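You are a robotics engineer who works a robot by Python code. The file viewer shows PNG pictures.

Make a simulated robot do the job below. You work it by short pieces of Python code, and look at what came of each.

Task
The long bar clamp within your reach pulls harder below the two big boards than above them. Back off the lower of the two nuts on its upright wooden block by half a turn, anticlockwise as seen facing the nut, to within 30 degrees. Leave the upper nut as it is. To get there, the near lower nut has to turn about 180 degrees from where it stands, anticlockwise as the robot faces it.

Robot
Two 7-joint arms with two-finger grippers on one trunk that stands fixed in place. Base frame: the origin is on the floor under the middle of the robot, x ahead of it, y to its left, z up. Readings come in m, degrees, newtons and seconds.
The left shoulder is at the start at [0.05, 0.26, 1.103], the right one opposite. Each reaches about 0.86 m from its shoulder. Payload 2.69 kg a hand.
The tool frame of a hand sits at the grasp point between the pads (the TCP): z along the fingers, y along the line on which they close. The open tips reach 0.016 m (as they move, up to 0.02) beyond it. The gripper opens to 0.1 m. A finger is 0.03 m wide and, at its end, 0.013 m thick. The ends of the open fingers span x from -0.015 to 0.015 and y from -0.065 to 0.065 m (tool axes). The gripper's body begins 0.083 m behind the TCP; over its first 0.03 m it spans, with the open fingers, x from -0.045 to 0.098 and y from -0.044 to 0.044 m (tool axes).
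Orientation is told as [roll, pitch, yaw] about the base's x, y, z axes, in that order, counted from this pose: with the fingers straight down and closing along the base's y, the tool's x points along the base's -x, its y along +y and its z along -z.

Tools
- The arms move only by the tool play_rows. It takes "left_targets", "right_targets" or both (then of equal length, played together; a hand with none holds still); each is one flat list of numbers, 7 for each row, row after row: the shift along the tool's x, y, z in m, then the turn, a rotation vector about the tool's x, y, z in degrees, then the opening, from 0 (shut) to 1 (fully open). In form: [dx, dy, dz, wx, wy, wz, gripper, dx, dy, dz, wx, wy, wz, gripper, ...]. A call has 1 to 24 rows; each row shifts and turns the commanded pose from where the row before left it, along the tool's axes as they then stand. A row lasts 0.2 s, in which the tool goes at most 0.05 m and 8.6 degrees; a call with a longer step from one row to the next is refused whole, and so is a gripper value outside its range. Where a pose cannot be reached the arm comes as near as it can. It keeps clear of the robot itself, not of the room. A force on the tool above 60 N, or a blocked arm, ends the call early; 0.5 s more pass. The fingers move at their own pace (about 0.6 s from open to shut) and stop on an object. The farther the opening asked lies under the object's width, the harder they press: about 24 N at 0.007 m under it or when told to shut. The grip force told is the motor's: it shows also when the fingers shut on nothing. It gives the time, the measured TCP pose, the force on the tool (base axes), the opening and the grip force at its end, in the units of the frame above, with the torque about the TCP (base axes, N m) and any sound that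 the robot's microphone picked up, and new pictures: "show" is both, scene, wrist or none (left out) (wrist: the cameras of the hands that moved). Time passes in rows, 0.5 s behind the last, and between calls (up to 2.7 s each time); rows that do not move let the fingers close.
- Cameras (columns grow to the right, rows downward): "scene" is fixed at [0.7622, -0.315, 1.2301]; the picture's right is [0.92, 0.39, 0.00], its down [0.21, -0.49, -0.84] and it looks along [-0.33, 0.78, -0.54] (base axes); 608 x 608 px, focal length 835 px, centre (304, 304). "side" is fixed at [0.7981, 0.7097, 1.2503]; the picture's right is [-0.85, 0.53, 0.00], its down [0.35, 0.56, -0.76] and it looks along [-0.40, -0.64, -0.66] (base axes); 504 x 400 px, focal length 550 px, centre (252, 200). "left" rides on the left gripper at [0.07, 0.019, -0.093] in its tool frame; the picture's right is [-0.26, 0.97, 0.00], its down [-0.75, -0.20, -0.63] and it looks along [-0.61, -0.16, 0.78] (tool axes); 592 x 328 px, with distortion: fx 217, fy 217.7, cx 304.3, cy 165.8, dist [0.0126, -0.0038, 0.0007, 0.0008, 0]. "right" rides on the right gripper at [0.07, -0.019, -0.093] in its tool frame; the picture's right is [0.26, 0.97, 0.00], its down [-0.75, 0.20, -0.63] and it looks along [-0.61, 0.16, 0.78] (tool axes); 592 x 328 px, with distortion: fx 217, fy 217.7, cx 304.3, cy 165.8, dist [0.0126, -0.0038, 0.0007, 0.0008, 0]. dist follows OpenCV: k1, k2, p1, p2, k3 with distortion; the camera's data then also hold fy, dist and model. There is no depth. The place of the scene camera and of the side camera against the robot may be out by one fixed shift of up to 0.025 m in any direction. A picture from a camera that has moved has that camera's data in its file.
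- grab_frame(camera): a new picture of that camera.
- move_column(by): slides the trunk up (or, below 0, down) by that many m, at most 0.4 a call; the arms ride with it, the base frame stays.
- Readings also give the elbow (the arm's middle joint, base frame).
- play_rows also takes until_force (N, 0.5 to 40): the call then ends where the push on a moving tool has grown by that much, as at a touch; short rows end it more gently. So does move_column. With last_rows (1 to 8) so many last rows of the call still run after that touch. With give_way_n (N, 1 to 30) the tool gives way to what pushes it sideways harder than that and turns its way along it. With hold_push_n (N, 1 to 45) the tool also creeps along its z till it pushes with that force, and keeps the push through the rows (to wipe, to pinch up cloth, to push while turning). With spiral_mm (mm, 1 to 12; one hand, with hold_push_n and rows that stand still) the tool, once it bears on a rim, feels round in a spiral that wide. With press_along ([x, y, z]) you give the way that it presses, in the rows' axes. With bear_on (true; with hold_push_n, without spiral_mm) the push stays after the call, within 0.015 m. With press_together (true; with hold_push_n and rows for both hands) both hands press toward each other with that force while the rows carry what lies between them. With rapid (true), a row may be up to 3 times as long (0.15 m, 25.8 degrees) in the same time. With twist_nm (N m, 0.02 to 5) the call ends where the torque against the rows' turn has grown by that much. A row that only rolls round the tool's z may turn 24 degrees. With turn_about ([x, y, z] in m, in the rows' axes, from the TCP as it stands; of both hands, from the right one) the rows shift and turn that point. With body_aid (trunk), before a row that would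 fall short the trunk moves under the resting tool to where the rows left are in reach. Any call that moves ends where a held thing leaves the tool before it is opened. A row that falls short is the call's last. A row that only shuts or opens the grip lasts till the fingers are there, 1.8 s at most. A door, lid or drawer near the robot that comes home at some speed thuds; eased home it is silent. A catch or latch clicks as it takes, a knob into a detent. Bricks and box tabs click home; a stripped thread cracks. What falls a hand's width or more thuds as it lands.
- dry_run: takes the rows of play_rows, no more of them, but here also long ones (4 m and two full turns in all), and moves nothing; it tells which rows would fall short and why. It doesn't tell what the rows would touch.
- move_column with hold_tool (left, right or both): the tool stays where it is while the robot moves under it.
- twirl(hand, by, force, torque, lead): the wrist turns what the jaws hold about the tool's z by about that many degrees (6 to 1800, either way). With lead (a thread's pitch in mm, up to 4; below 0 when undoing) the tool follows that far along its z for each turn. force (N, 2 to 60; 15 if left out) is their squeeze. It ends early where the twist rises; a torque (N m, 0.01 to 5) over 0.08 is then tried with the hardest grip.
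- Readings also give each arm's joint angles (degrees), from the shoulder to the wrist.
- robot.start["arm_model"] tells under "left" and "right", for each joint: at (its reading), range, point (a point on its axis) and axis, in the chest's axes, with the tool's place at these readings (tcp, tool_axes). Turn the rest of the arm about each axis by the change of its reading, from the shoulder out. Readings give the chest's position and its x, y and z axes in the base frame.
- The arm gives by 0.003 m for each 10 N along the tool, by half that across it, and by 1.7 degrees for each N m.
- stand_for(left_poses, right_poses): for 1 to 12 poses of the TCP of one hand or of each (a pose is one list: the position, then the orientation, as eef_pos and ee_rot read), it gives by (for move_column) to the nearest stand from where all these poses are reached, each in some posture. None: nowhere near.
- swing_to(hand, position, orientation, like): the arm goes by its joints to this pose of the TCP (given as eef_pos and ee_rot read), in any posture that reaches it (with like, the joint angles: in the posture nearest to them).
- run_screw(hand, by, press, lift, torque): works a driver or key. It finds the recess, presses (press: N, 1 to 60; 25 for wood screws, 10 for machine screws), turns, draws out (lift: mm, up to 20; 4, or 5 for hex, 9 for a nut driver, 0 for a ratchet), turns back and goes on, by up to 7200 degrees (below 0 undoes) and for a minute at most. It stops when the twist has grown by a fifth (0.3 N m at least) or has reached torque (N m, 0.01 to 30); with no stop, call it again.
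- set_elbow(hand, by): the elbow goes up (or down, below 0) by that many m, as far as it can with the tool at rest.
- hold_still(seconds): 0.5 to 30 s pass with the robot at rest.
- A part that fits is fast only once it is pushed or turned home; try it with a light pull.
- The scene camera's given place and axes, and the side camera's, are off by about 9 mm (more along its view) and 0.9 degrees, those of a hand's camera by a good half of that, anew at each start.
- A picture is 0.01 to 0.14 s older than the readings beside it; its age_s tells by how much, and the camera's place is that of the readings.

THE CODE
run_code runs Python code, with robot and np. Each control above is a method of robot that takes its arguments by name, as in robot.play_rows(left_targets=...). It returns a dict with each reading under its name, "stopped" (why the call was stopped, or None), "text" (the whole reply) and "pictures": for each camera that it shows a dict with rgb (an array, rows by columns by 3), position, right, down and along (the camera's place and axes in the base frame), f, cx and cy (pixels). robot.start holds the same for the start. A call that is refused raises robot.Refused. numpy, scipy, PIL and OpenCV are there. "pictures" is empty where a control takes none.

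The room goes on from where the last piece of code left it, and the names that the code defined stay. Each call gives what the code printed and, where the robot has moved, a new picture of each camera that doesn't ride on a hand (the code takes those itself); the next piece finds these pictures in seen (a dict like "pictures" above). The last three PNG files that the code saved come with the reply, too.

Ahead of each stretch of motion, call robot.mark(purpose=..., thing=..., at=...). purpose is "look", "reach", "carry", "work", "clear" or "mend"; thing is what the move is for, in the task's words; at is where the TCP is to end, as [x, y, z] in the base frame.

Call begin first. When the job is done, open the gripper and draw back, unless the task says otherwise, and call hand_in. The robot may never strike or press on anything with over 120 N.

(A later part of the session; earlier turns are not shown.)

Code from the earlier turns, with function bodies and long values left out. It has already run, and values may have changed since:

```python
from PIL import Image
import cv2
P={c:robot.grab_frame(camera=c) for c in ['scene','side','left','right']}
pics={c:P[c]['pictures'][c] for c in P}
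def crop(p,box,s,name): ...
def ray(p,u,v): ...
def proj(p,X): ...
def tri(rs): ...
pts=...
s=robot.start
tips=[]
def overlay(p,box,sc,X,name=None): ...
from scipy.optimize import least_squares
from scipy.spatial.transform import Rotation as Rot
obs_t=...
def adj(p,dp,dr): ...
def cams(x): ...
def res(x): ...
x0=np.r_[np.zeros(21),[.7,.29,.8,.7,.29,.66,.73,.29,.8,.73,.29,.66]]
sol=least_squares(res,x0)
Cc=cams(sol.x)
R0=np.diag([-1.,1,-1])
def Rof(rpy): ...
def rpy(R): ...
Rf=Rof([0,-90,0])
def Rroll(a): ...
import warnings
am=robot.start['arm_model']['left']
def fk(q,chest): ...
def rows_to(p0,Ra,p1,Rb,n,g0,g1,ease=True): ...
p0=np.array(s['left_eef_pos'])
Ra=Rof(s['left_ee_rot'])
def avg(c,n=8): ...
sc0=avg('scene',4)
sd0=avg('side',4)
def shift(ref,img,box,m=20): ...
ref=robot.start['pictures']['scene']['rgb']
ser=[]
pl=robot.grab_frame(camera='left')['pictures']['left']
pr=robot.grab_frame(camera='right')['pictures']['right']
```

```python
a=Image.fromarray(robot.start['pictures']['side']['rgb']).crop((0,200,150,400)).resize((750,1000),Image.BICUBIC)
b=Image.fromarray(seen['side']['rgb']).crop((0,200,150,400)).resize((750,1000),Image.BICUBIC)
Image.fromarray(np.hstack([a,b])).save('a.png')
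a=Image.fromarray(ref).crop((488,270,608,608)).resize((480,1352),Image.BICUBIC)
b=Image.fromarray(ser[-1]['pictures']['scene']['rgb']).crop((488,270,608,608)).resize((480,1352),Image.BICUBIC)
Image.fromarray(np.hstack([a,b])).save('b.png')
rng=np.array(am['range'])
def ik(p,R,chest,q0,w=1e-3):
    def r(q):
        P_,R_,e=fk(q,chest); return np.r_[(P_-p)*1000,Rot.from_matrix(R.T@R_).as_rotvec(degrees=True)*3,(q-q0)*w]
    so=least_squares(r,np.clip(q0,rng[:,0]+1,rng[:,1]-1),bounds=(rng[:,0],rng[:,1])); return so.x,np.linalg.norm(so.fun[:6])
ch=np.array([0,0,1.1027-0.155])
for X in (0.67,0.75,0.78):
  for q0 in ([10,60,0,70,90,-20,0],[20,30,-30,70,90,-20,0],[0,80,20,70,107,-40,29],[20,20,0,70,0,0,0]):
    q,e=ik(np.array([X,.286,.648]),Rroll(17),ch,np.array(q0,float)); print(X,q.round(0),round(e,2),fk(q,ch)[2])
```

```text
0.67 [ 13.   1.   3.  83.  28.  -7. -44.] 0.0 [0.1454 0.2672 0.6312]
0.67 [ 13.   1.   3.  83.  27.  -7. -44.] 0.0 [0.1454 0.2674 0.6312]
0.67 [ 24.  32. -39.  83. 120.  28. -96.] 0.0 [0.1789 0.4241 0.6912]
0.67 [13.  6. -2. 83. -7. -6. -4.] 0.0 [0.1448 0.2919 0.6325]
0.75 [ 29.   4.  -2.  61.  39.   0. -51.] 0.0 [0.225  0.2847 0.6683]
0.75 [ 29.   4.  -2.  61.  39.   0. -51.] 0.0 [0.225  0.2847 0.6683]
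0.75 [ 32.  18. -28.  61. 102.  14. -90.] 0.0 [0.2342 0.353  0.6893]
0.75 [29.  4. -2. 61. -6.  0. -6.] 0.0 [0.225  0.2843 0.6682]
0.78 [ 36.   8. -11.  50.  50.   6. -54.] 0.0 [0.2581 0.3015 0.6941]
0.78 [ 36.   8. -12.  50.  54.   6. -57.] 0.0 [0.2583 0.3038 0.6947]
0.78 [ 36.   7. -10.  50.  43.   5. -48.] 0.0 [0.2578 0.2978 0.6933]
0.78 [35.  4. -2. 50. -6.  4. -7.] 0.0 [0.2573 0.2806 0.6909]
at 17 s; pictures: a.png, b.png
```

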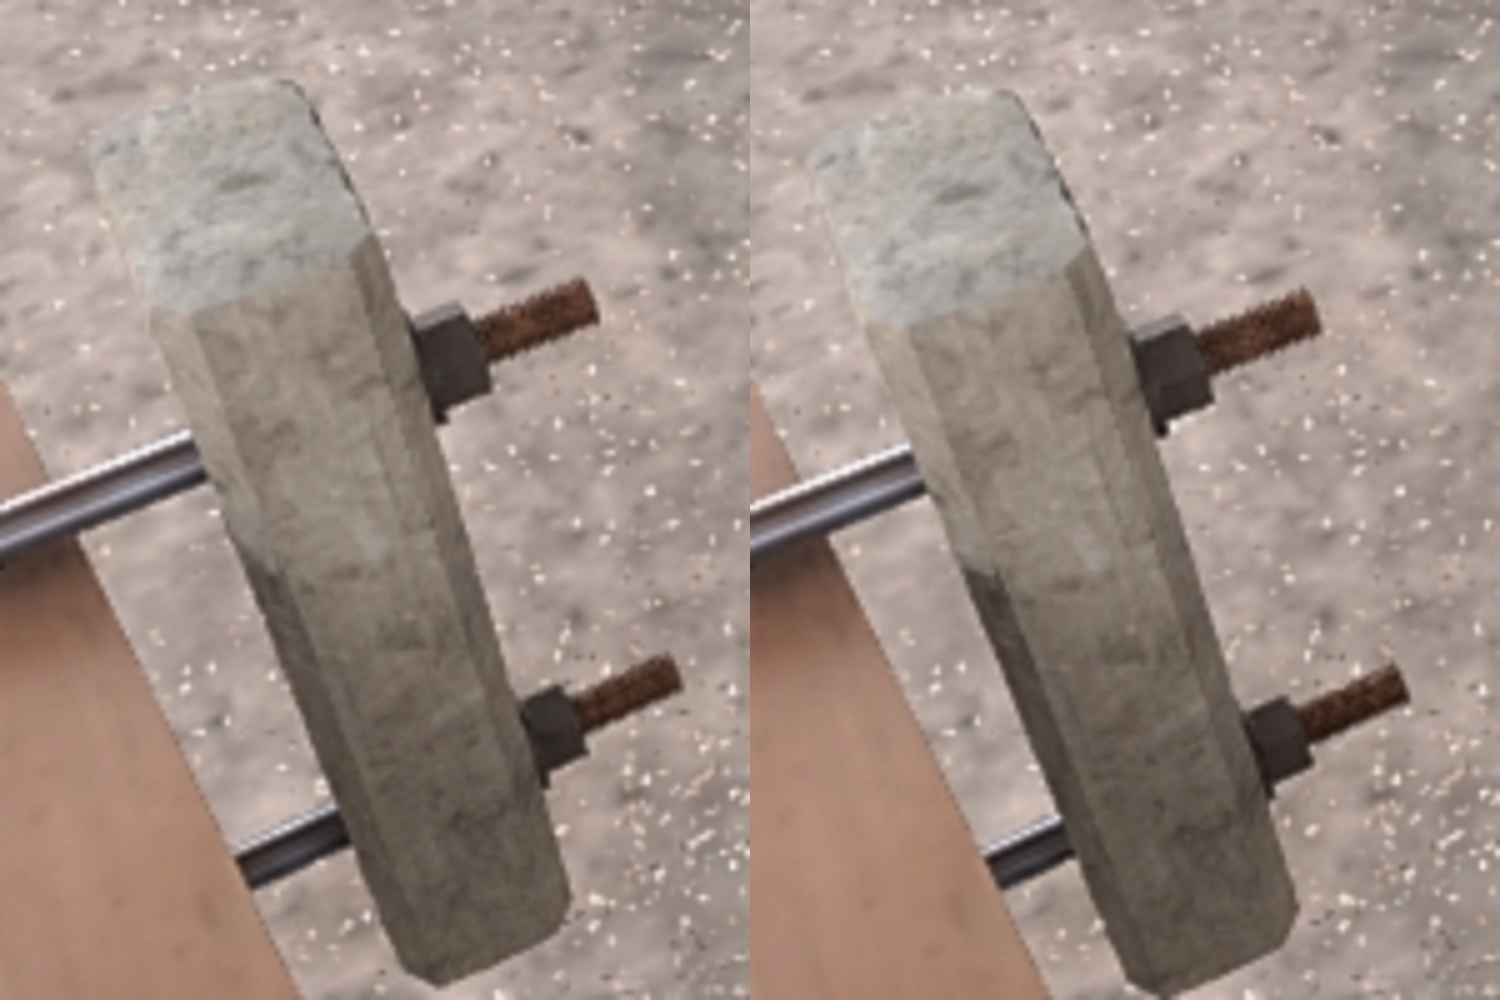

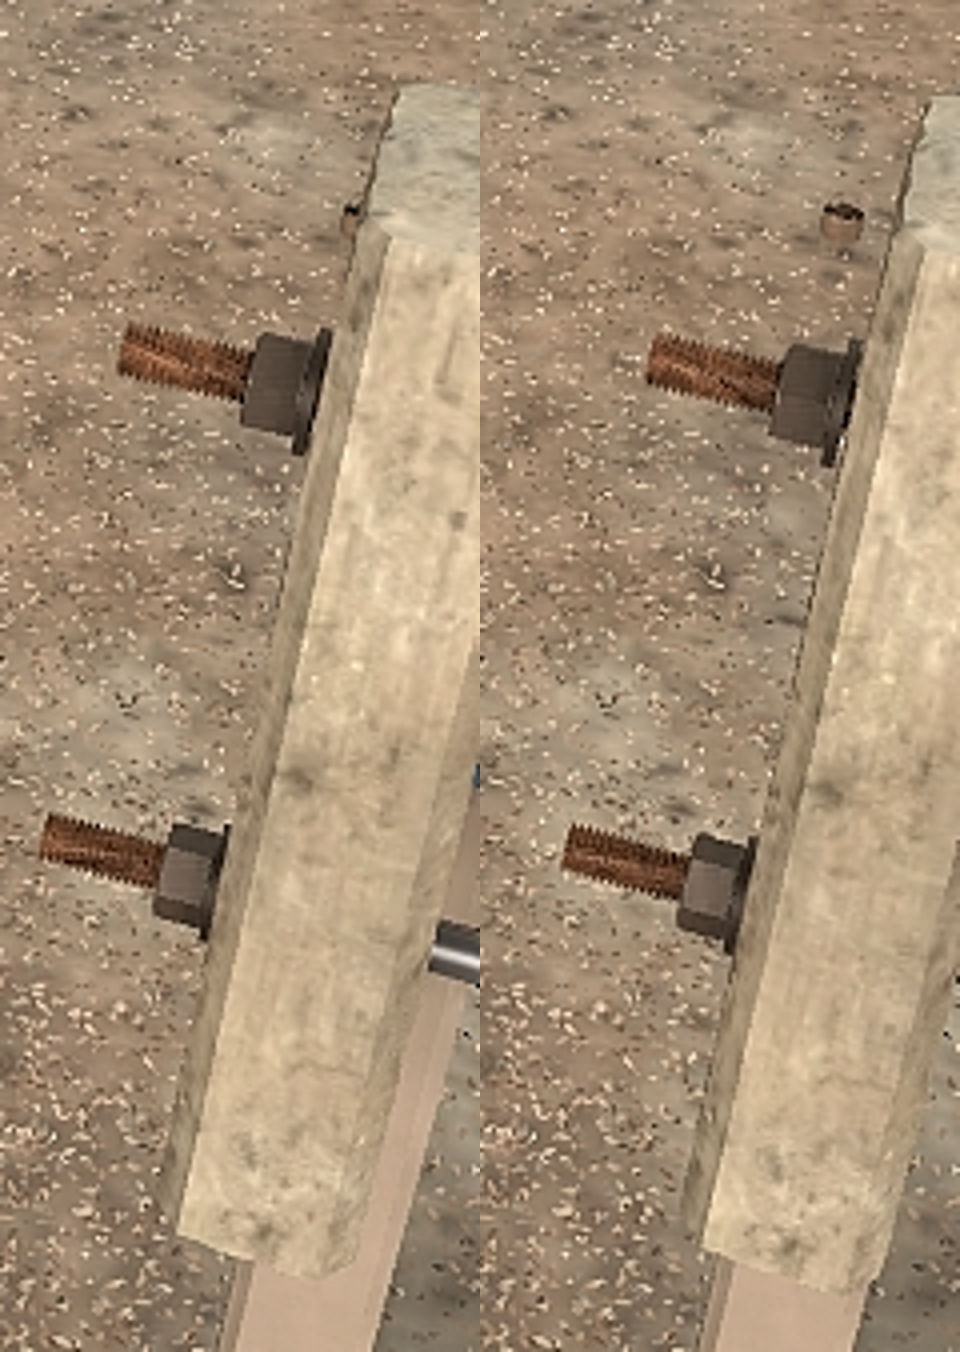

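```python
for uv in [(0,277),(30,339),(60,400)]:
    o,d=ray(Cc[1],*uv); print([ (o+d*(z-o[2])/d[2]) for z in (0.78,0.75)])
q0=np.array(s['left_joint angles']); ch=np.array([0,0,1.1027-0.15])
for X in (0.66,0.675):
  for like in ([24,32,-39,83,120,28,-96],[20,25,-28,83,107,20,-90]):
    q1,e=ik(np.array([X,.286,.648]),Rroll(20),ch,np.array(like,float)); print(q1.round(0),e)
    for t in np.linspace(0,1,9):
        p,R,el=fk(q0+(q1-q0)*t,ch); print('  ',p,R[:,2].round(2),el)
```

```text
[array([0.8079, 0.2364, 0.78  ]), array([0.8093, 0.2052, 0.75  ])]
[array([0.8023, 0.3326, 0.78  ]), array([0.8034, 0.3077, 0.75  ])]
[array([0.7975, 0.4105, 0.78  ]), array([0.7982, 0.3908, 0.75  ])]
[ 22.  33. -40.  85. 119.  30. -98.] 1.884824732960429e-06
   [0.4204 0.4211 0.7947] [ 0.  0. -1.] [0.1379 0.5586 1.0642]
   [0.4487 0.4398 0.7755] [ 0.22 -0.22 -0.95] [0.1019 0.5793 1.0212]
   [0.4795 0.4552 0.7566] [ 0.45 -0.37 -0.82] [0.076  0.5892 0.9694]
   [0.5111 0.4649 0.7358] [ 0.65 -0.42 -0.63] [0.0626 0.588  0.9125]
   [0.543  0.4643 0.7121] [ 0.81 -0.4  -0.44] [0.0626 0.5756 0.8548]
   [0.575  0.4483 0.6868] [ 0.91 -0.31 -0.26] [0.0756 0.5525 0.8006]
   [0.6067 0.4133 0.664 ] [ 0.97 -0.21 -0.13] [0.1002 0.5195 0.754 ]
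   [0.6363 0.3584 0.6494] [ 0.99 -0.1  -0.05] [0.1335 0.4779 0.7184]
   [0.66  0.286 0.648] [ 1. -0.  0.] [0.1721 0.4291 0.6962]
[  19.   29.  -33.   85.  118.   25. -103.] 3.156051533712086e-05
   [0.4204 0.4211 0.7947] [ 0.  0. -1.] [0.1379 0.5586 1.0642]
   [0.4484 0.4391 0.7764] [ 0.22 -0.23 -0.95] [0.1013 0.5799 1.0187]
   [0.4787 0.4541 0.7585] [ 0.45 -0.38 -0.81] [0.0746 0.5895 0.9643]
   [0.5098 0.4638 0.7386] [ 0.65 -0.43 -0.62] [0.0601 0.587  0.9049]
   [0.5412 0.4637 0.7154] [ 0.81 -0.41 -0.42] [0.0588 0.5725 0.8449]
   [0.5729 0.4486 0.6901] [ 0.91 -0.33 -0.25] [0.0704 0.5464 0.7888]
   [0.6047 0.4145 0.6667] [ 0.97 -0.21 -0.12] [0.0934 0.5099 0.7405]
   [0.6349 0.3597 0.6508] [ 0.99 -0.1  -0.04] [0.125  0.4642 0.7037]
   [0.66  0.286 0.648] [ 1. -0.  0.] [0.1616 0.4111 0.6806]
[ 25.  32. -40.  81. 118.  28. -97.] 1.7873400231976084e-06
   [0.4204 0.4211 0.7947] [ 0.  0. -1.] [0.1379 0.5586 1.0642]
   [0.4502 0.443  0.777 ] [ 0.22 -0.22 -0.95] [0.1011 0.5796 1.0205]
   [0.482  0.4619 0.7586] [ 0.46 -0.36 -0.81] [0.0752 0.5894 0.9676]
   [0.5145 0.4743 0.737 ] [ 0.66 -0.41 -0.63] [0.0626 0.5876 0.9095]
   [0.5475 0.4749 0.7115] [ 0.82 -0.38 -0.44] [0.0642 0.5743 0.8509]
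   [0.5814 0.4584 0.6844] [ 0.92 -0.3  -0.27] [0.0795 0.5499 0.7965]
   [0.6157 0.4211 0.6608] [ 0.97 -0.19 -0.14] [0.1067 0.5154 0.7505]
   [0.6483 0.3626 0.6468] [ 0.99 -0.09 -0.05] [0.1428 0.4721 0.7166]
   [0.675 0.286 0.648] [ 1. -0.  0.] [0.1836 0.4216 0.697 ]
[  21.   28.  -33.   81.  117.   24. -102.] 2.9868948828527797e-05
   [0.4204 0.4211 0.7947] [ 0.  0. -1.] [0.1379 0.5586 1.0642]
   [0.45   0.4423 0.7781] [ 0.22 -0.23 -0.95] [0.1005 0.5802 1.018 ]
   [0.4814 0.4609 0.7608] [ 0.46 -0.37 -0.81] [0.0738 0.5897 0.9625]
   [0.5134 0.4735 0.7402] [ 0.66 -0.42 -0.62] [0.0602 0.5866 0.902 ]
   [0.5459 0.4748 0.7154] [ 0.82 -0.39 -0.42] [0.0606 0.5711 0.8412]
   [0.5794 0.4593 0.6883] [ 0.92 -0.31 -0.25] [0.0746 0.5438 0.7847]
   [0.6138 0.4228 0.6639] [ 0.97 -0.2  -0.12] [0.1003 0.5057 0.7372]
   [0.647  0.3643 0.6484] [ 0.99 -0.09 -0.04] [0.1347 0.4583 0.702 ]
   [0.675 0.286 0.648] [ 1. -0.  0.] [0.1736 0.4036 0.6817]
at 17 s; pictures: none, as the robot has not moved
```

```python
crop(pl,(255,170,345,328),8,'a.png'); crop(pr,(320,230,410,328),9,'b.png')
for nm,p,uvs in [('L',pl,[(300,273),(312,296),(323.5,319)]),('R',pr,[(380,301.5),(365,313),(347,327)]),('S',Cc[1],[(0,108.5),(20,99.5),(39,90.5)])]:
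    Q=[]
    for uv in uvs:
        o,d=ray(p,*uv); Q.append(o+d*(0.7866-o[2])/d[2])
    Q=np.array(Q); dd=Q[-1]-Q[0]; print(nm,Q,np.degrees(np.arctan(dd[1]/dd[0])))
```

```text
L [[0.8697 0.2916 0.7866]
 [1.0118 0.2874 0.7866]
 [1.2078 0.28   0.7866]] -1.9576087970966445
R [[0.828  0.274  0.7866]
 [0.8991 0.2724 0.7866]
 [1.0052 0.2706 0.7866]] -1.1041072973418398
S [[ 0.7267 -0.0993  0.7866]
 [ 0.6942 -0.1096  0.7866]
 [ 0.6614 -0.1213  0.7866]] 18.59822793573961
at 17 s; pictures: a.png, b.png
```

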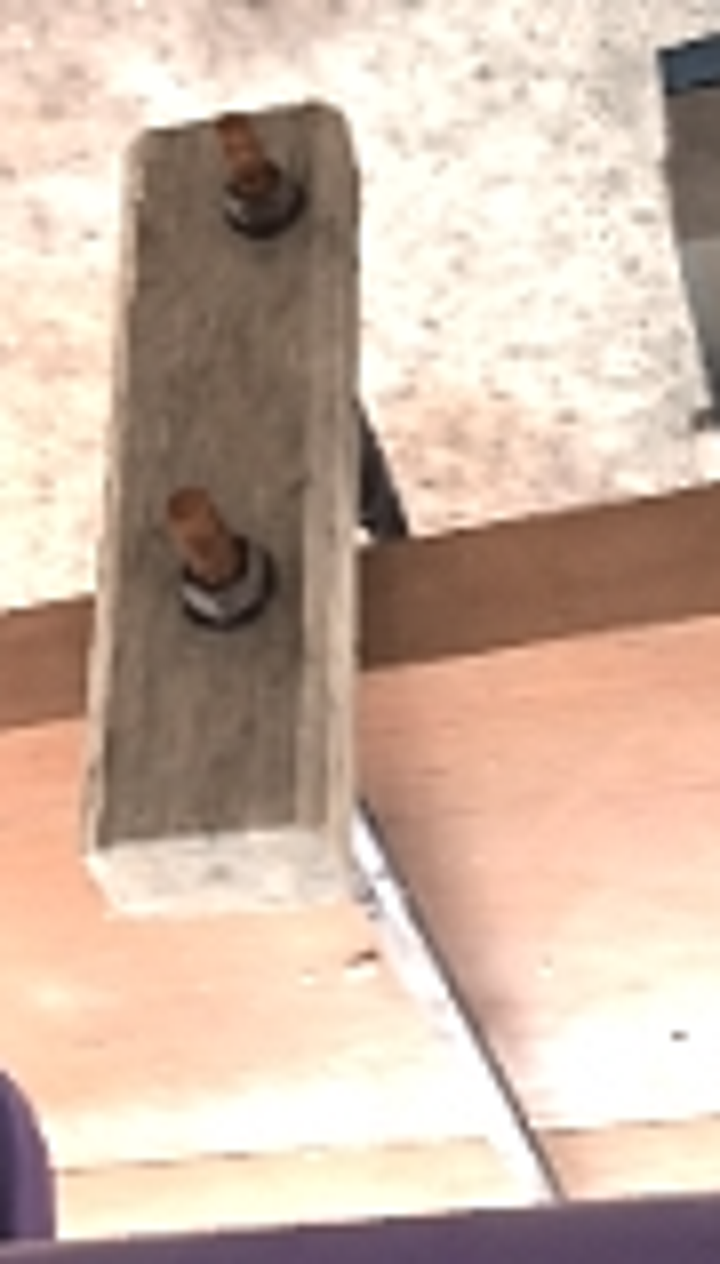

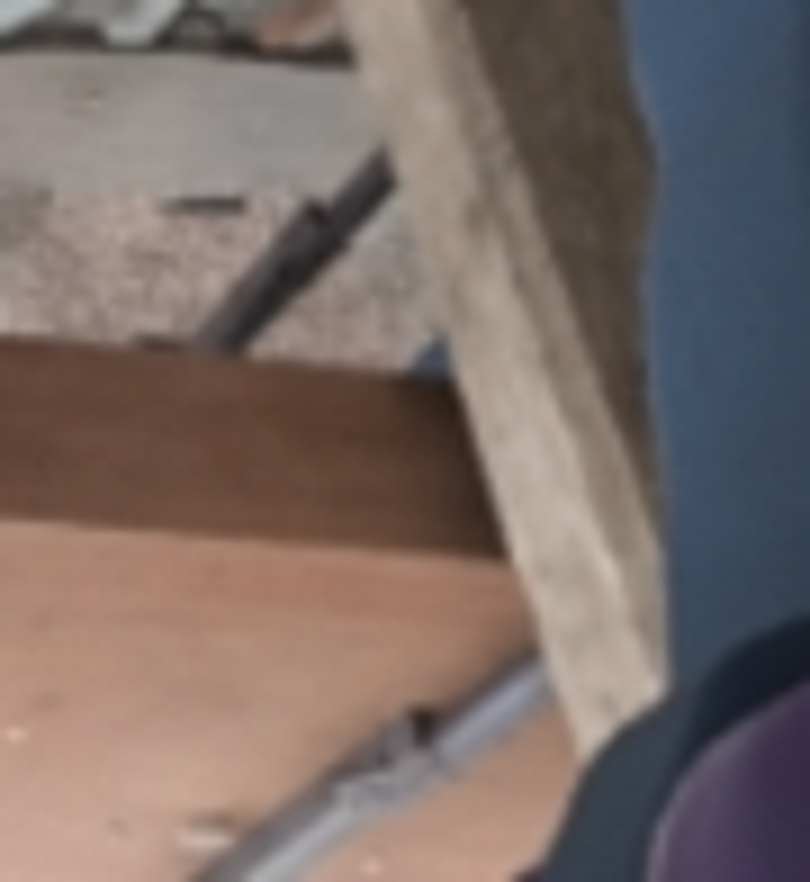

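```python
Ry=Rot.from_euler('z',-1.5,degrees=True).as_matrix()
Rg=Ry@Rroll(20); pre=np.array([0.670,0.287,0.648])
q1,e=ik(pre,Rg,ch,np.array([24,32,-39,83,120,28,-96.]))
robot.mark(purpose='reach',thing='the lower nut',at=[float(v) for v in pre])
r=robot.move_column(by=-0.15); print(r['stopped'],r['time'],r['left_eef_pos'])
r=robot.swing_to(hand='left',position=[float(v) for v in pre],orientation=[float(v) for v in rpy(Rg)],like=[float(v) for v in q1]); print(r['text'])
r1=r
L1=robot.grab_frame(camera='left')['pictures']['left']
Image.fromarray(L1['rgb']).resize((1776,984),Image.BICUBIC).save('a.png')
```

```text
None 19.9 [0.4207, 0.4206, 0.7954]
time: 23.5
left_eef_pos: [0.6705, 0.2872, 0.6481]
left_ee_rot: [89.8, -69.8, -91.4]
left_contact_force: [0.4, -0.2, 0.4]
left_ft_torque: [0.02, 0.0, 0.01]
left_opening: 0.1002
left_grasp_force: 0.1
left_joint angles: [23.9, 32.8, -40.1, 82.3, 117.5, 27.0, -96.1]
left_elbow: [0.1771, 0.4286, 0.7003]
right_eef_pos: [0.4449, 0.0048, 0.723]
right_ee_rot: [0.0, 0.0, 0.0]
right_contact_force: [0.8, 0.3, -0.4]
right_ft_torque: [-0.03, 0.03, 0.01]
right_opening: 0.1001
right_grasp_force: 0.0
right_joint angles: [75.8, 10.7, -77.5, 93.1, 76.3, -100.2, 79.6]
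right_elbow: [0.3669, -0.3035, 0.8778]
trunk travel left (down, up): [-0.011, 0.312]
chest position: [0.0007, -0.0011, 0.9523]
chest axes: [[1.0, -0.0001, 0.0001], [0.0001, 1.0, 0.0], [-0.0001, 0.0, 1.0]]
at 24 s; pictures: scene, side, a.png
```

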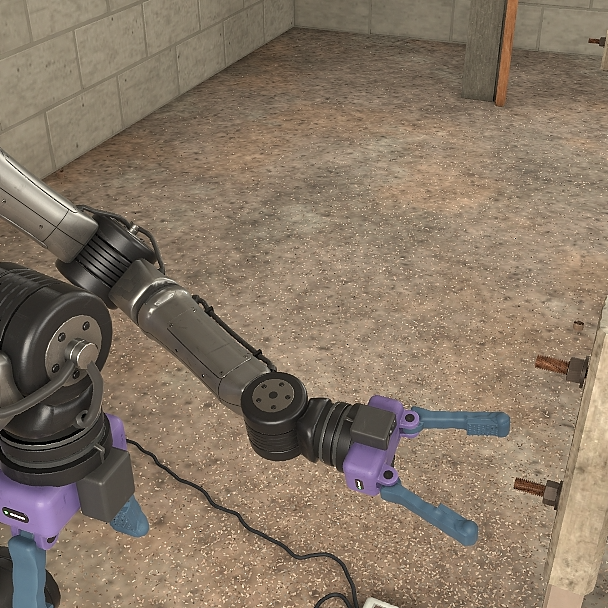

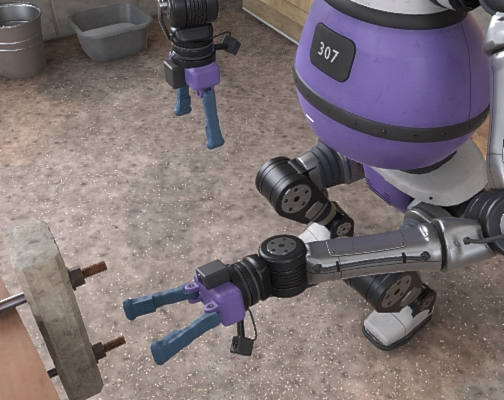

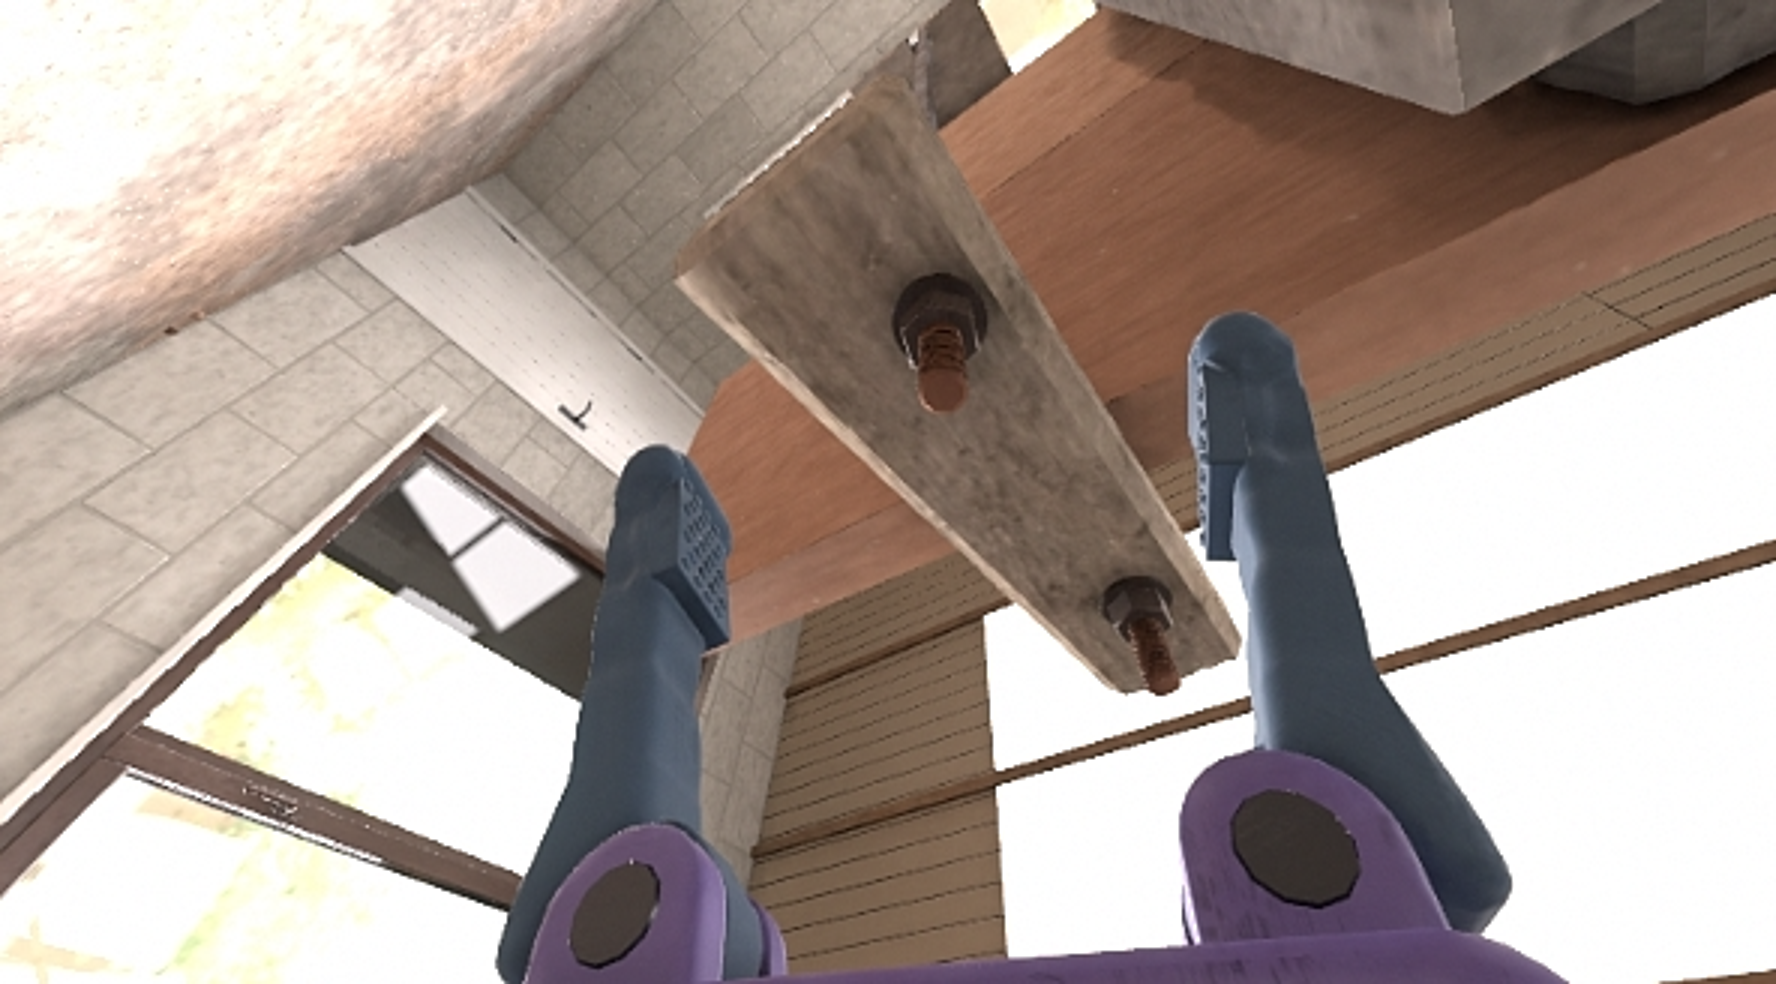

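```python
S1={k:seen[k] for k in seen}
print(shift(ref,S1['scene']['rgb'],(497,472,550,505),30),shift(ref,S1['scene']['rgb'],(515,348,572,385),30))
def withcam(img,c): q=dict(c); q['rgb']=img['rgb']; return q
p1=np.array(r1['left_eef_pos']); R1=Rof(r1['left_ee_rot'])
F=[p1+R1@np.array([x,y,z]) for y in(-.057,.057) for x,z in ((0,0.016),(-.015,.009),(.015,.009))]+[p1+R1@np.array([0,0,z]) for z in (0,.02,.04,.06,.08)]
overlay(withcam(S1['scene'],Cc[0]),(430,400,580,555),8,F,'a.png')
overlay(withcam(S1['side'],Cc[1]),(75,280,185,375),11,F,'b.png')
overlay(L1,(190,70,450,240),6,F,'c.png')
```

```text
(17, 4, 0.93) (19, 4, 0.93)
at 24 s; pictures: a.png, b.png, c.png
```

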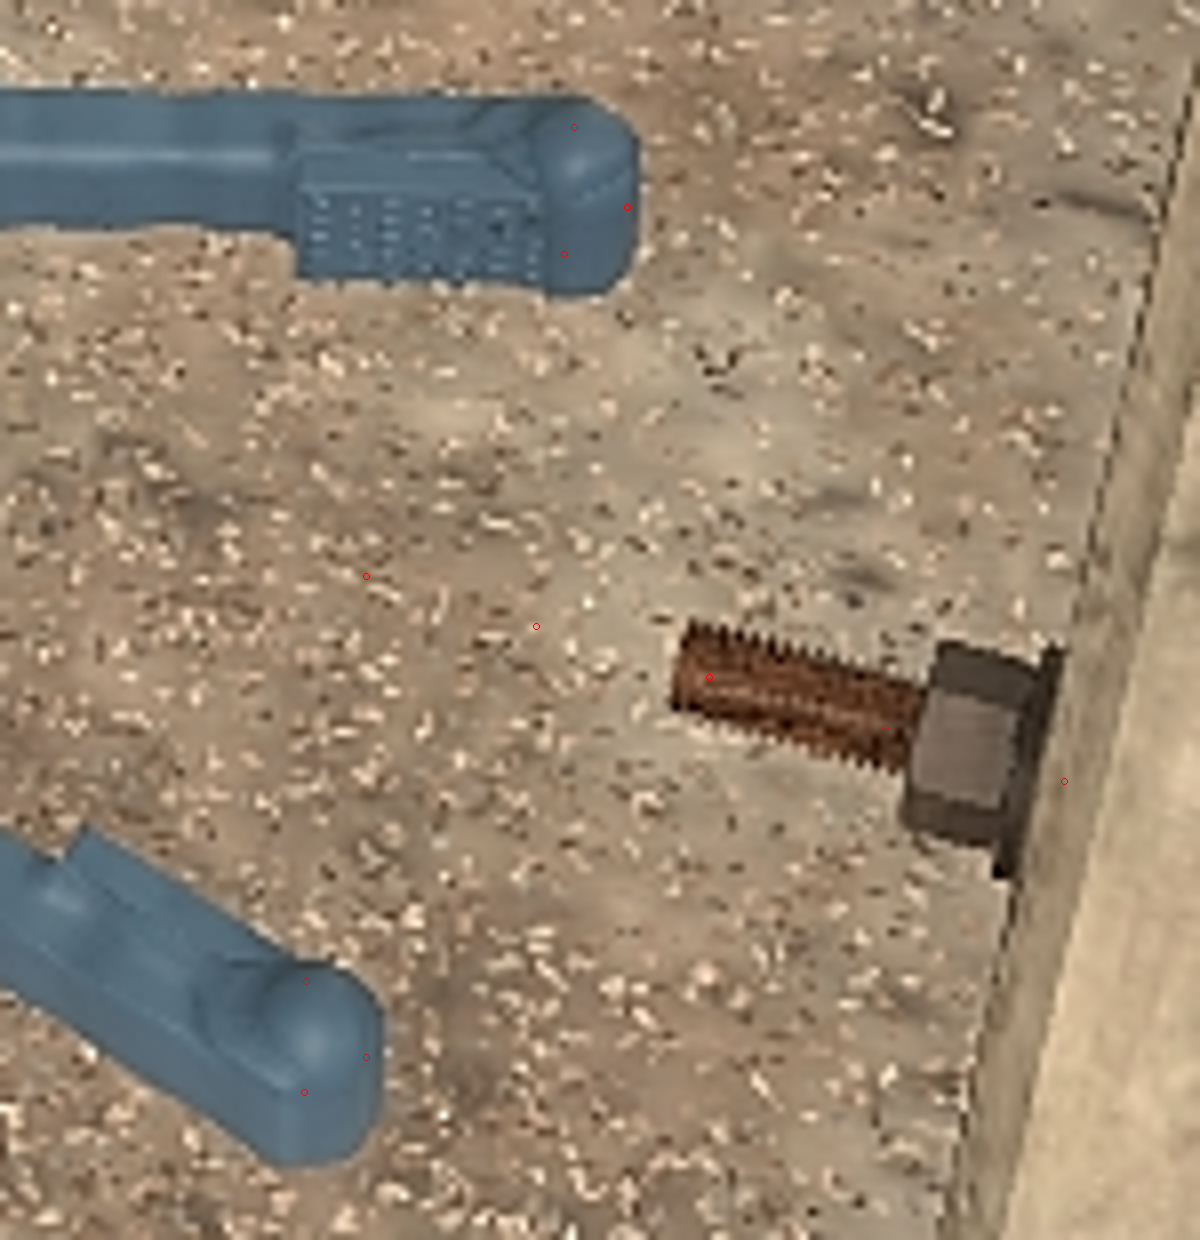

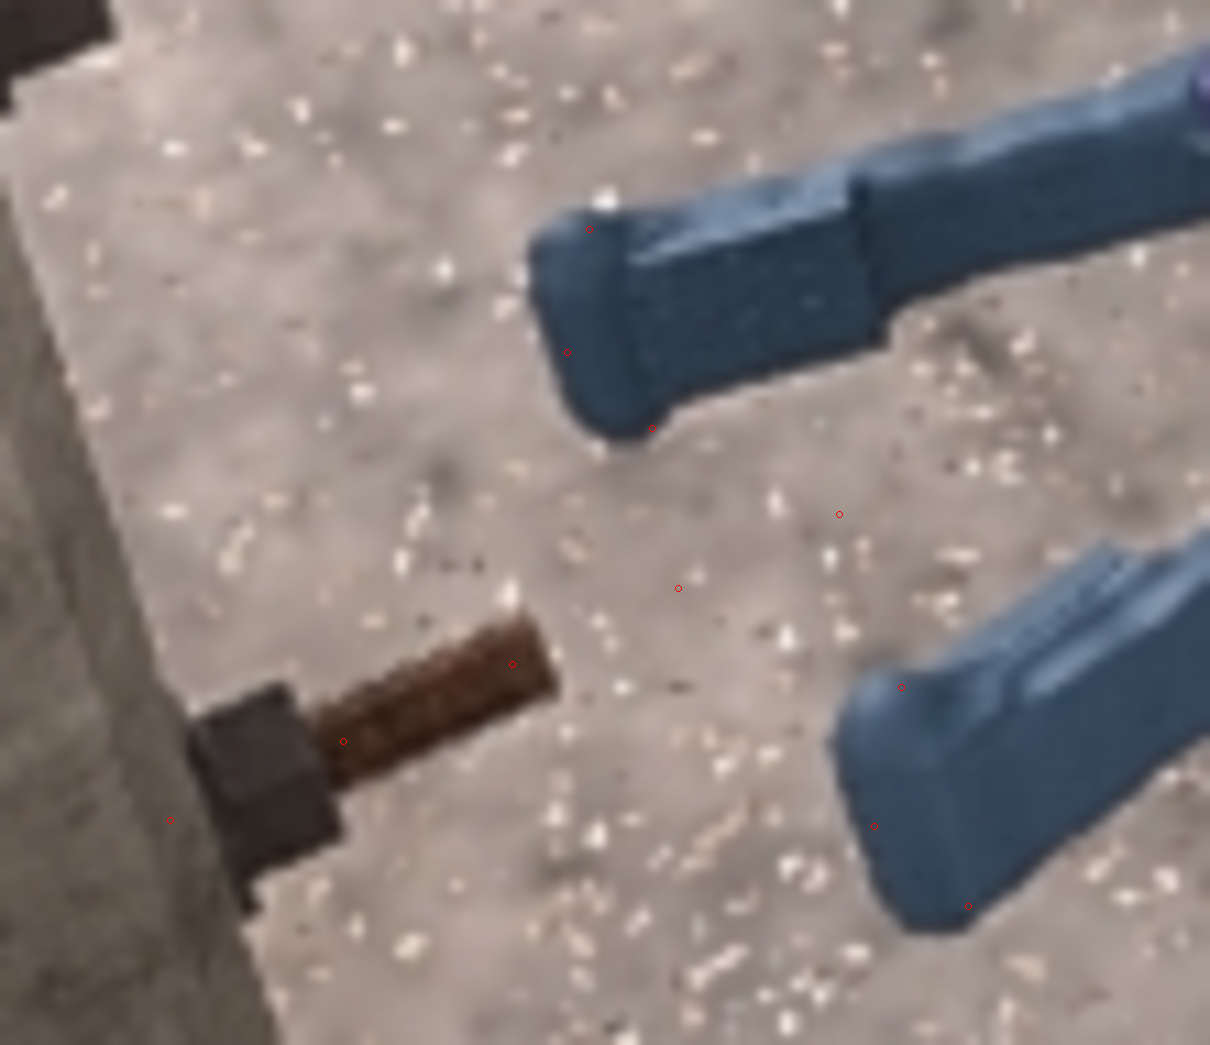

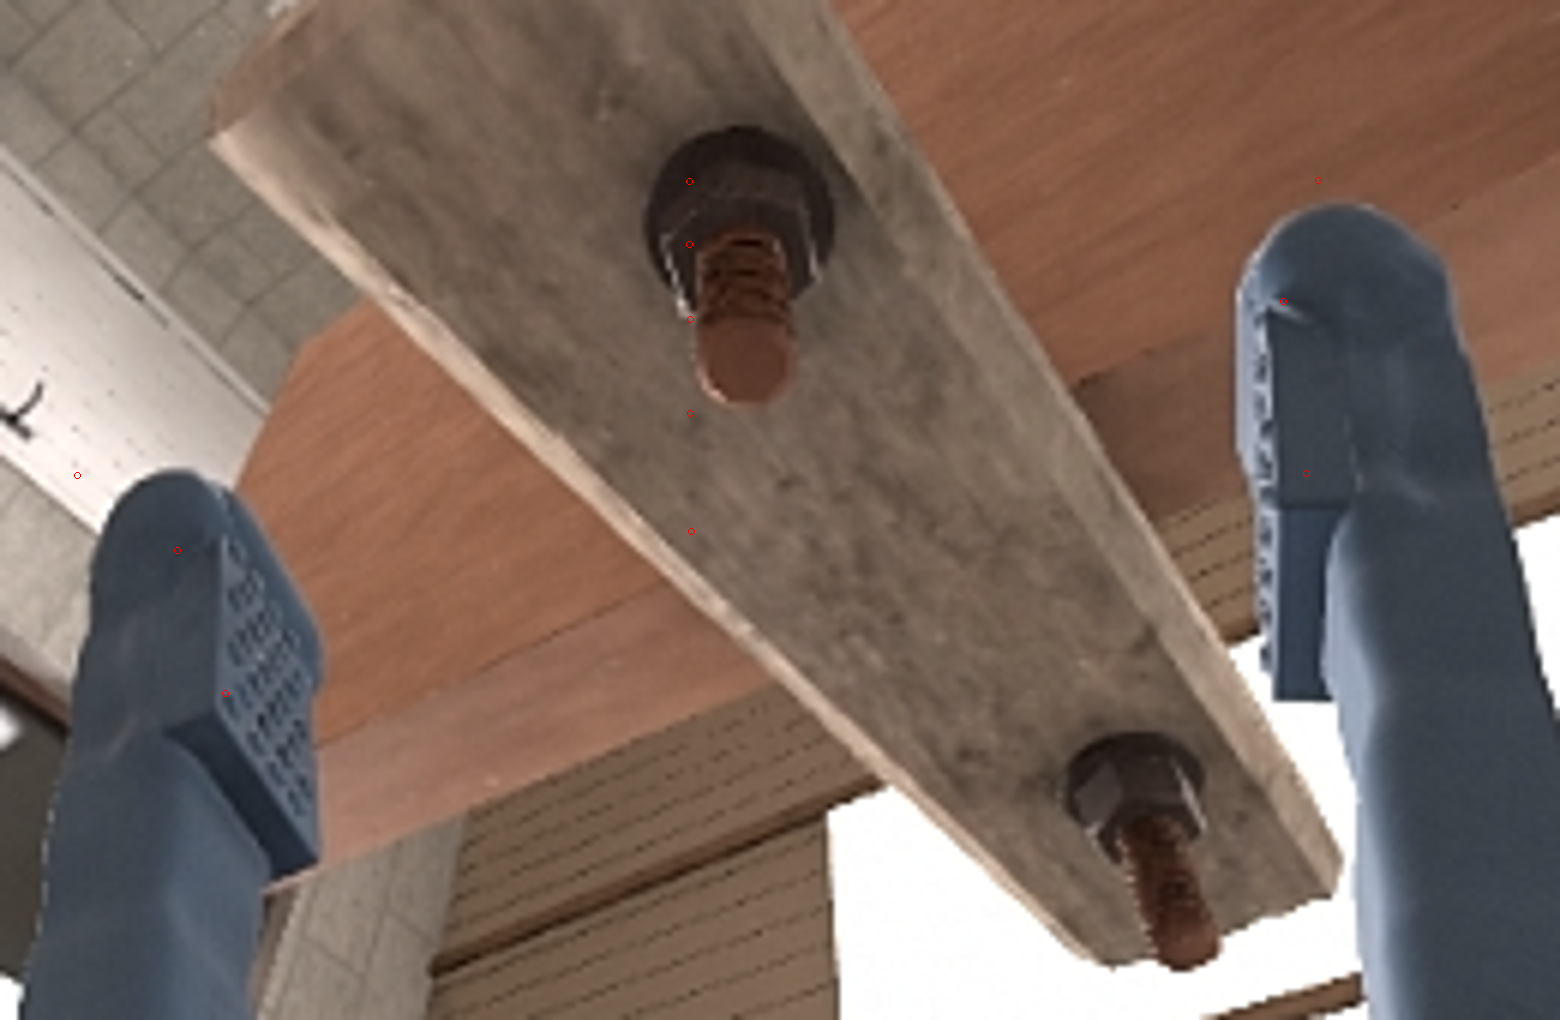

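```python
d=np.array([-0.0002,0.002,0.053])
robot.mark(purpose='reach',thing='the lower nut',at=[float(v) for v in p1+R1@d])
w=np.array([.12,.22,.24,.19,.12,.07,.04]); gs=[.85,.66,.48,.36,.3,.3,.3]
rws=[]
for wi,g in zip(w,gs): rws+=[float(v) for v in d*wi]+[0,0,0,g]
r2=robot.play_rows(left_targets=rws,show='both'); print(r2['text'][:420]); print(r2['pictures'].keys())
def views(r,pc=None):
    pc=pc or r['pictures']
    p=np.array(r['left_eef_pos']); R=Rof(r['left_ee_rot']); F=[p+R@np.array([0,0,z]) for z in (-.02,0,.02)]
    overlay(withcam(pc['scene'],Cc[0]),(490,445,590,535),11,F,'a.png')
    if 'side' in pc: overlay(withcam(pc['side'],Cc[1]),(70,315,150,385),13,F,'b.png')
    overlay(pc['left'],(240,85,390,235),7,F,'c.png')
views(r2)
```

```text
time: 26.3
left_eef_pos: [0.7233, 0.2873, 0.6484]
left_ee_rot: [90.1, -70.0, -91.6]
left_contact_force: [0.6, 0.3, -0.6]
left_ft_torque: [-0.01, -0.02, 0.03]
left_opening: 0.0299
left_grasp_force: 0.1
left_joint angles: [31.6, 26.9, -39.8, 68.7, 110.1, 21.6, -89.2]
left_elbow: [0.2183, 0.3966, 0.7054]
right_eef_pos: [0.4449, 0.0049, 0.723]
right_ee_rot: [0.0, 0.0, 0.0]
right_contact_force: [0.8, 0.6, 0.2]
right_ft_to
dict_keys(['scene', 'left'])
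at 27 s; pictures: scene, side, a.png, c.png
```

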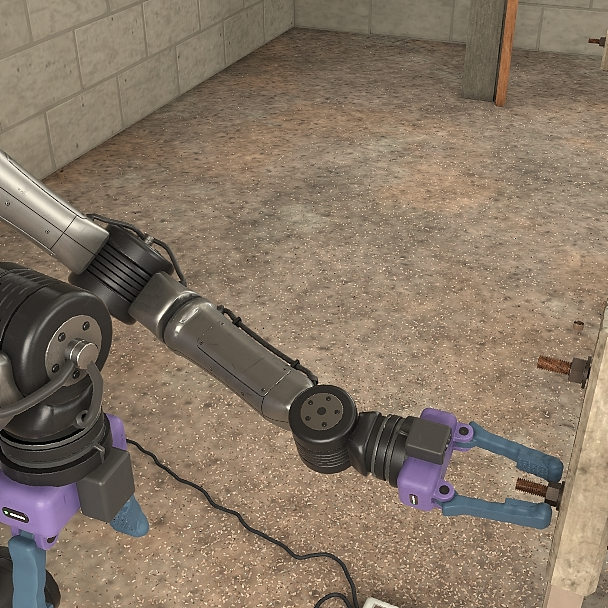

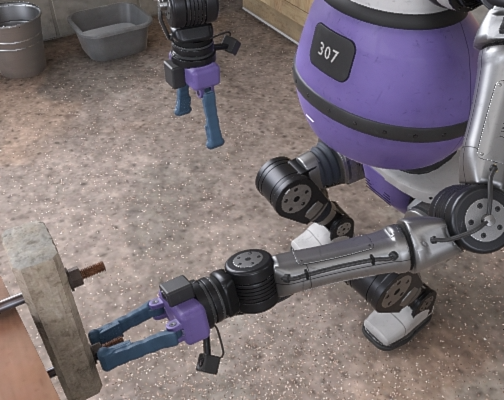

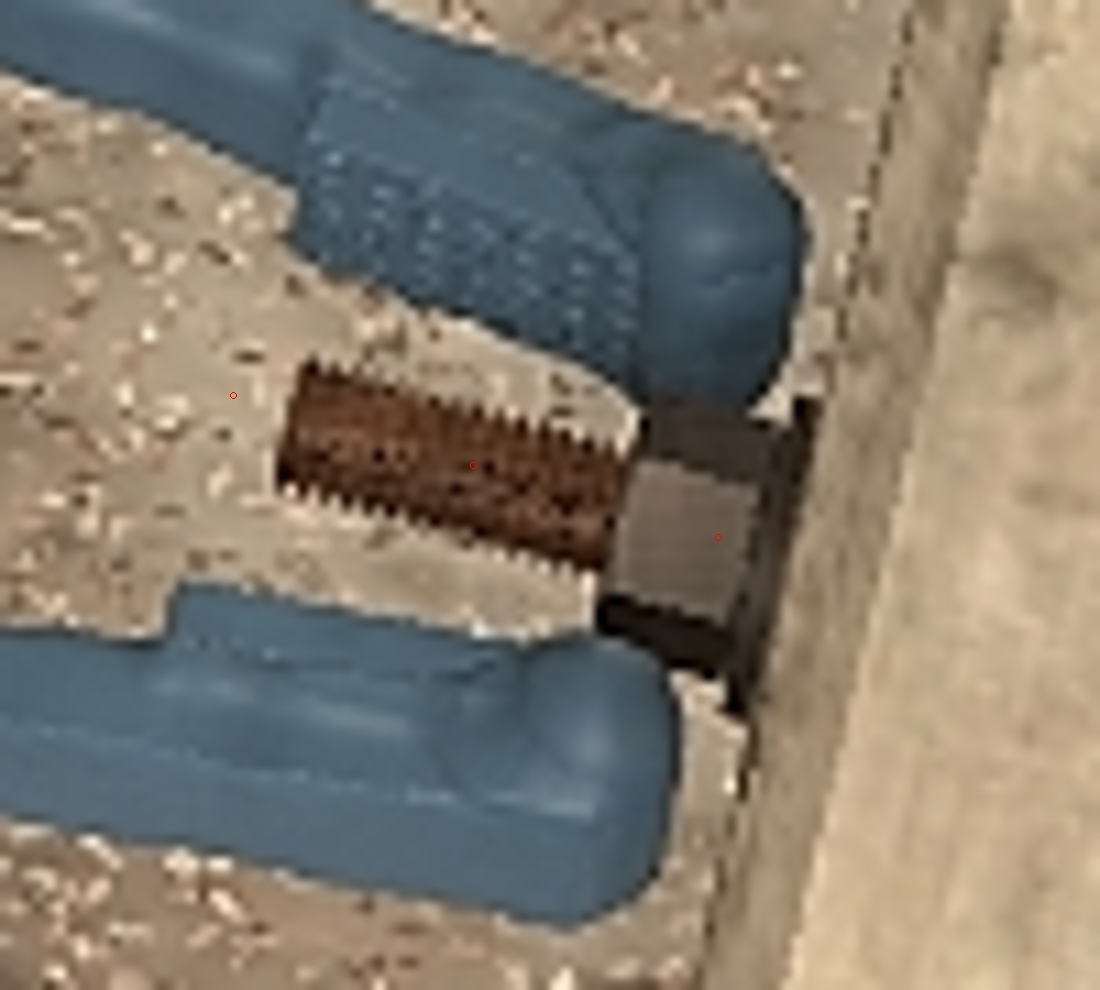

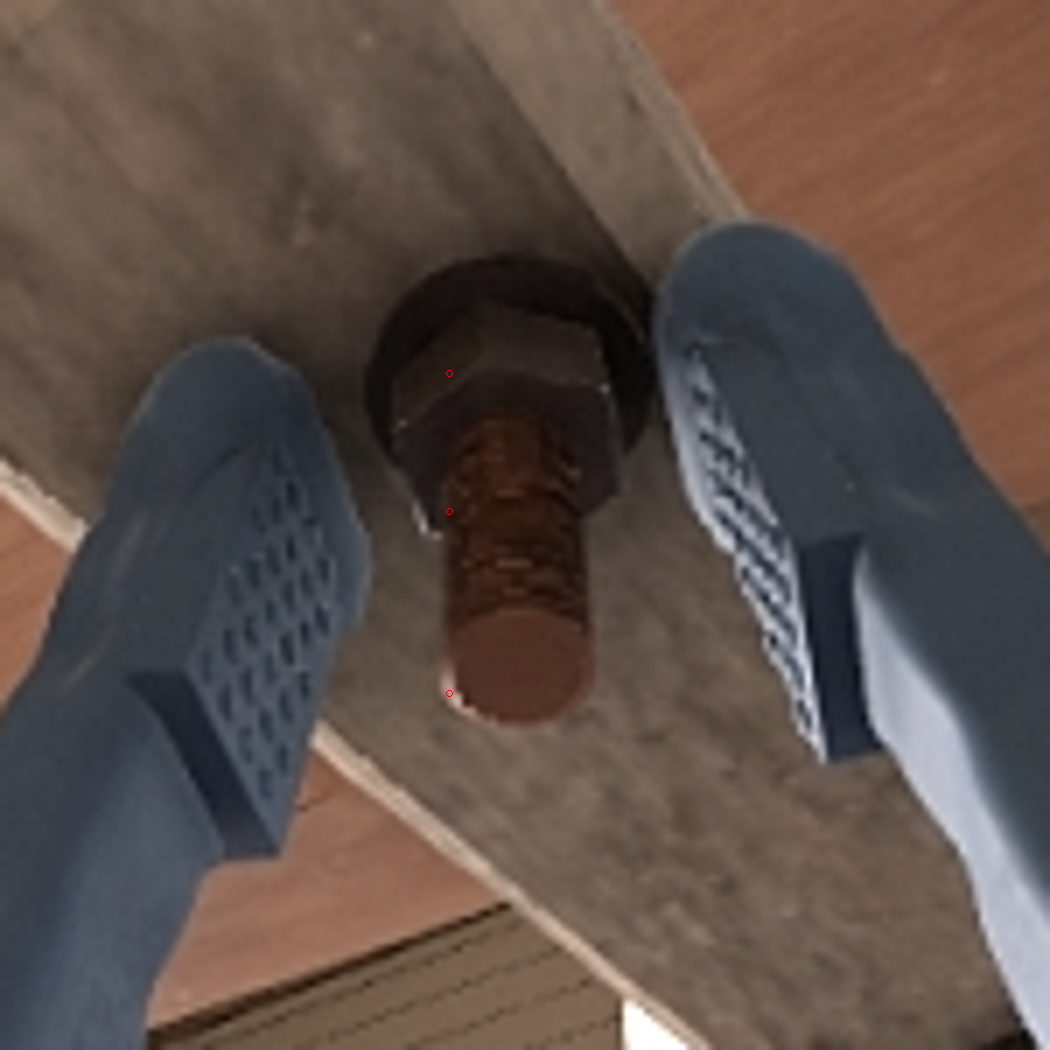

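```python
S2=dict(seen); pc=dict(seen); pc['left']=r2['pictures']['left']
p=np.array(r2['left_eef_pos']); R=Rof(r2['left_ee_rot']); F=[p+R@np.array([0,0,z]) for z in (-.02,0,.02)]
overlay(withcam(pc['side'],Cc[1]),(70,315,150,385),13,F,'b.png')
print(robot.dry_run(left_targets=[0,0,.002,0,0,0,0]+[0,0,0,0,0,-15,0]*13)['text'])
```

```text
every row is in reach
at 29 s; pictures: scene, side, b.png
```

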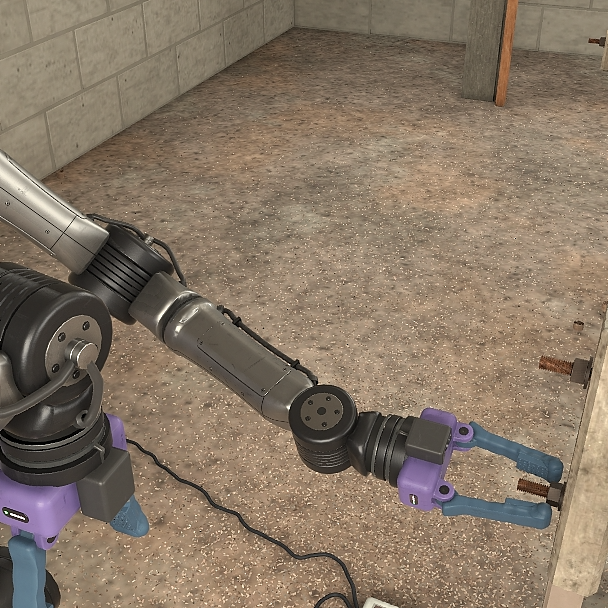

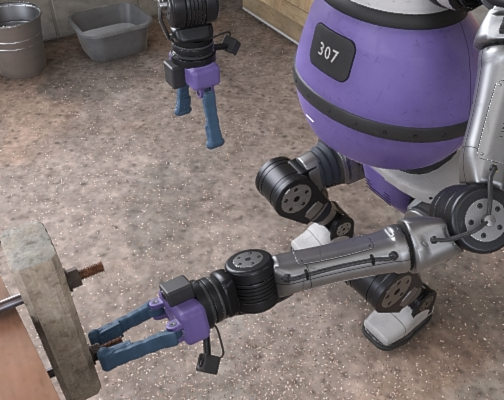

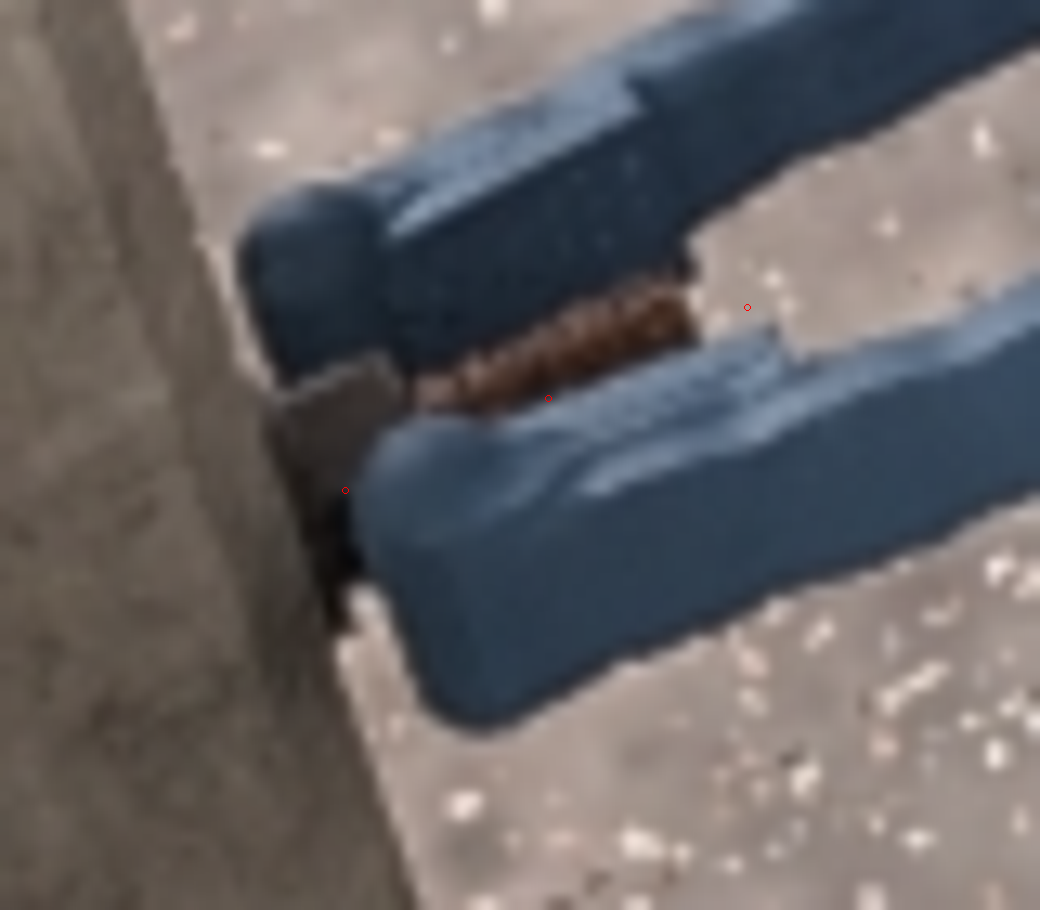

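```python
def subshift(refi,img,box,m=12):
    x0,y0,x1,y1=box
    def ft(a):
        a=a.astype(np.float32); return cv2.GaussianBlur(np.minimum(a[...,1],110),(0,0),1.0)
    r=cv2.matchTemplate(ft(img)[y0-m:y1+m,x0-m:x1+m],ft(refi)[y0:y1,x0:x1],cv2.TM_CCOEFF_NORMED); _,mx,_,(u,v)=cv2.minMaxLoc(r)
    f=lambda a,b,c:(a-c)/(2*(a-2*b+c))
    return np.array([u-m+f(*r[v,u-1:u+2]),v-m+f(*r[v-1:v+2,u]),mx])
UB=(533,352,590,390); ref2=r2['pictures']['scene']['rgb']
sh=subshift(ref2,seen['scene']['rgb'],UB); print(sh)
dz=float(np.clip(0.0012+sh[0]/1.22*0.001+0.0007,0.002,0.0045)); print(dz)
robot.mark(purpose='reach',thing='the lower nut',at=[float(v) for v in p+R@np.array([0,0,dz])])
r3=robot.play_rows(left_targets=[0,0,dz,0,0,0,.26, 0,0,0,0,0,0,0, 0,0,0,0,0,0,0],show='both'); print(r3['text'][:270],r3['stopped'])
views(r3)
```

```text
[2.2418 0.5089 0.9703]
0.003737518762369625
time: 30.6
left_eef_pos: [0.7264, 0.2872, 0.6487]
left_ee_rot: [90.2, -70.1, -91.7]
left_contact_force: [12.8, -0.5, 0.7]
left_mean force: [1.8, 0.21, 1.27]
left_ft_torque: [0.03, 0.18, 0.03]
left_opening: 0.0187
left_grasp_force: 24.1
left_joint angles: [32.3, 26.3, -3 None
at 31 s; pictures: scene, side, a.png, c.png
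```

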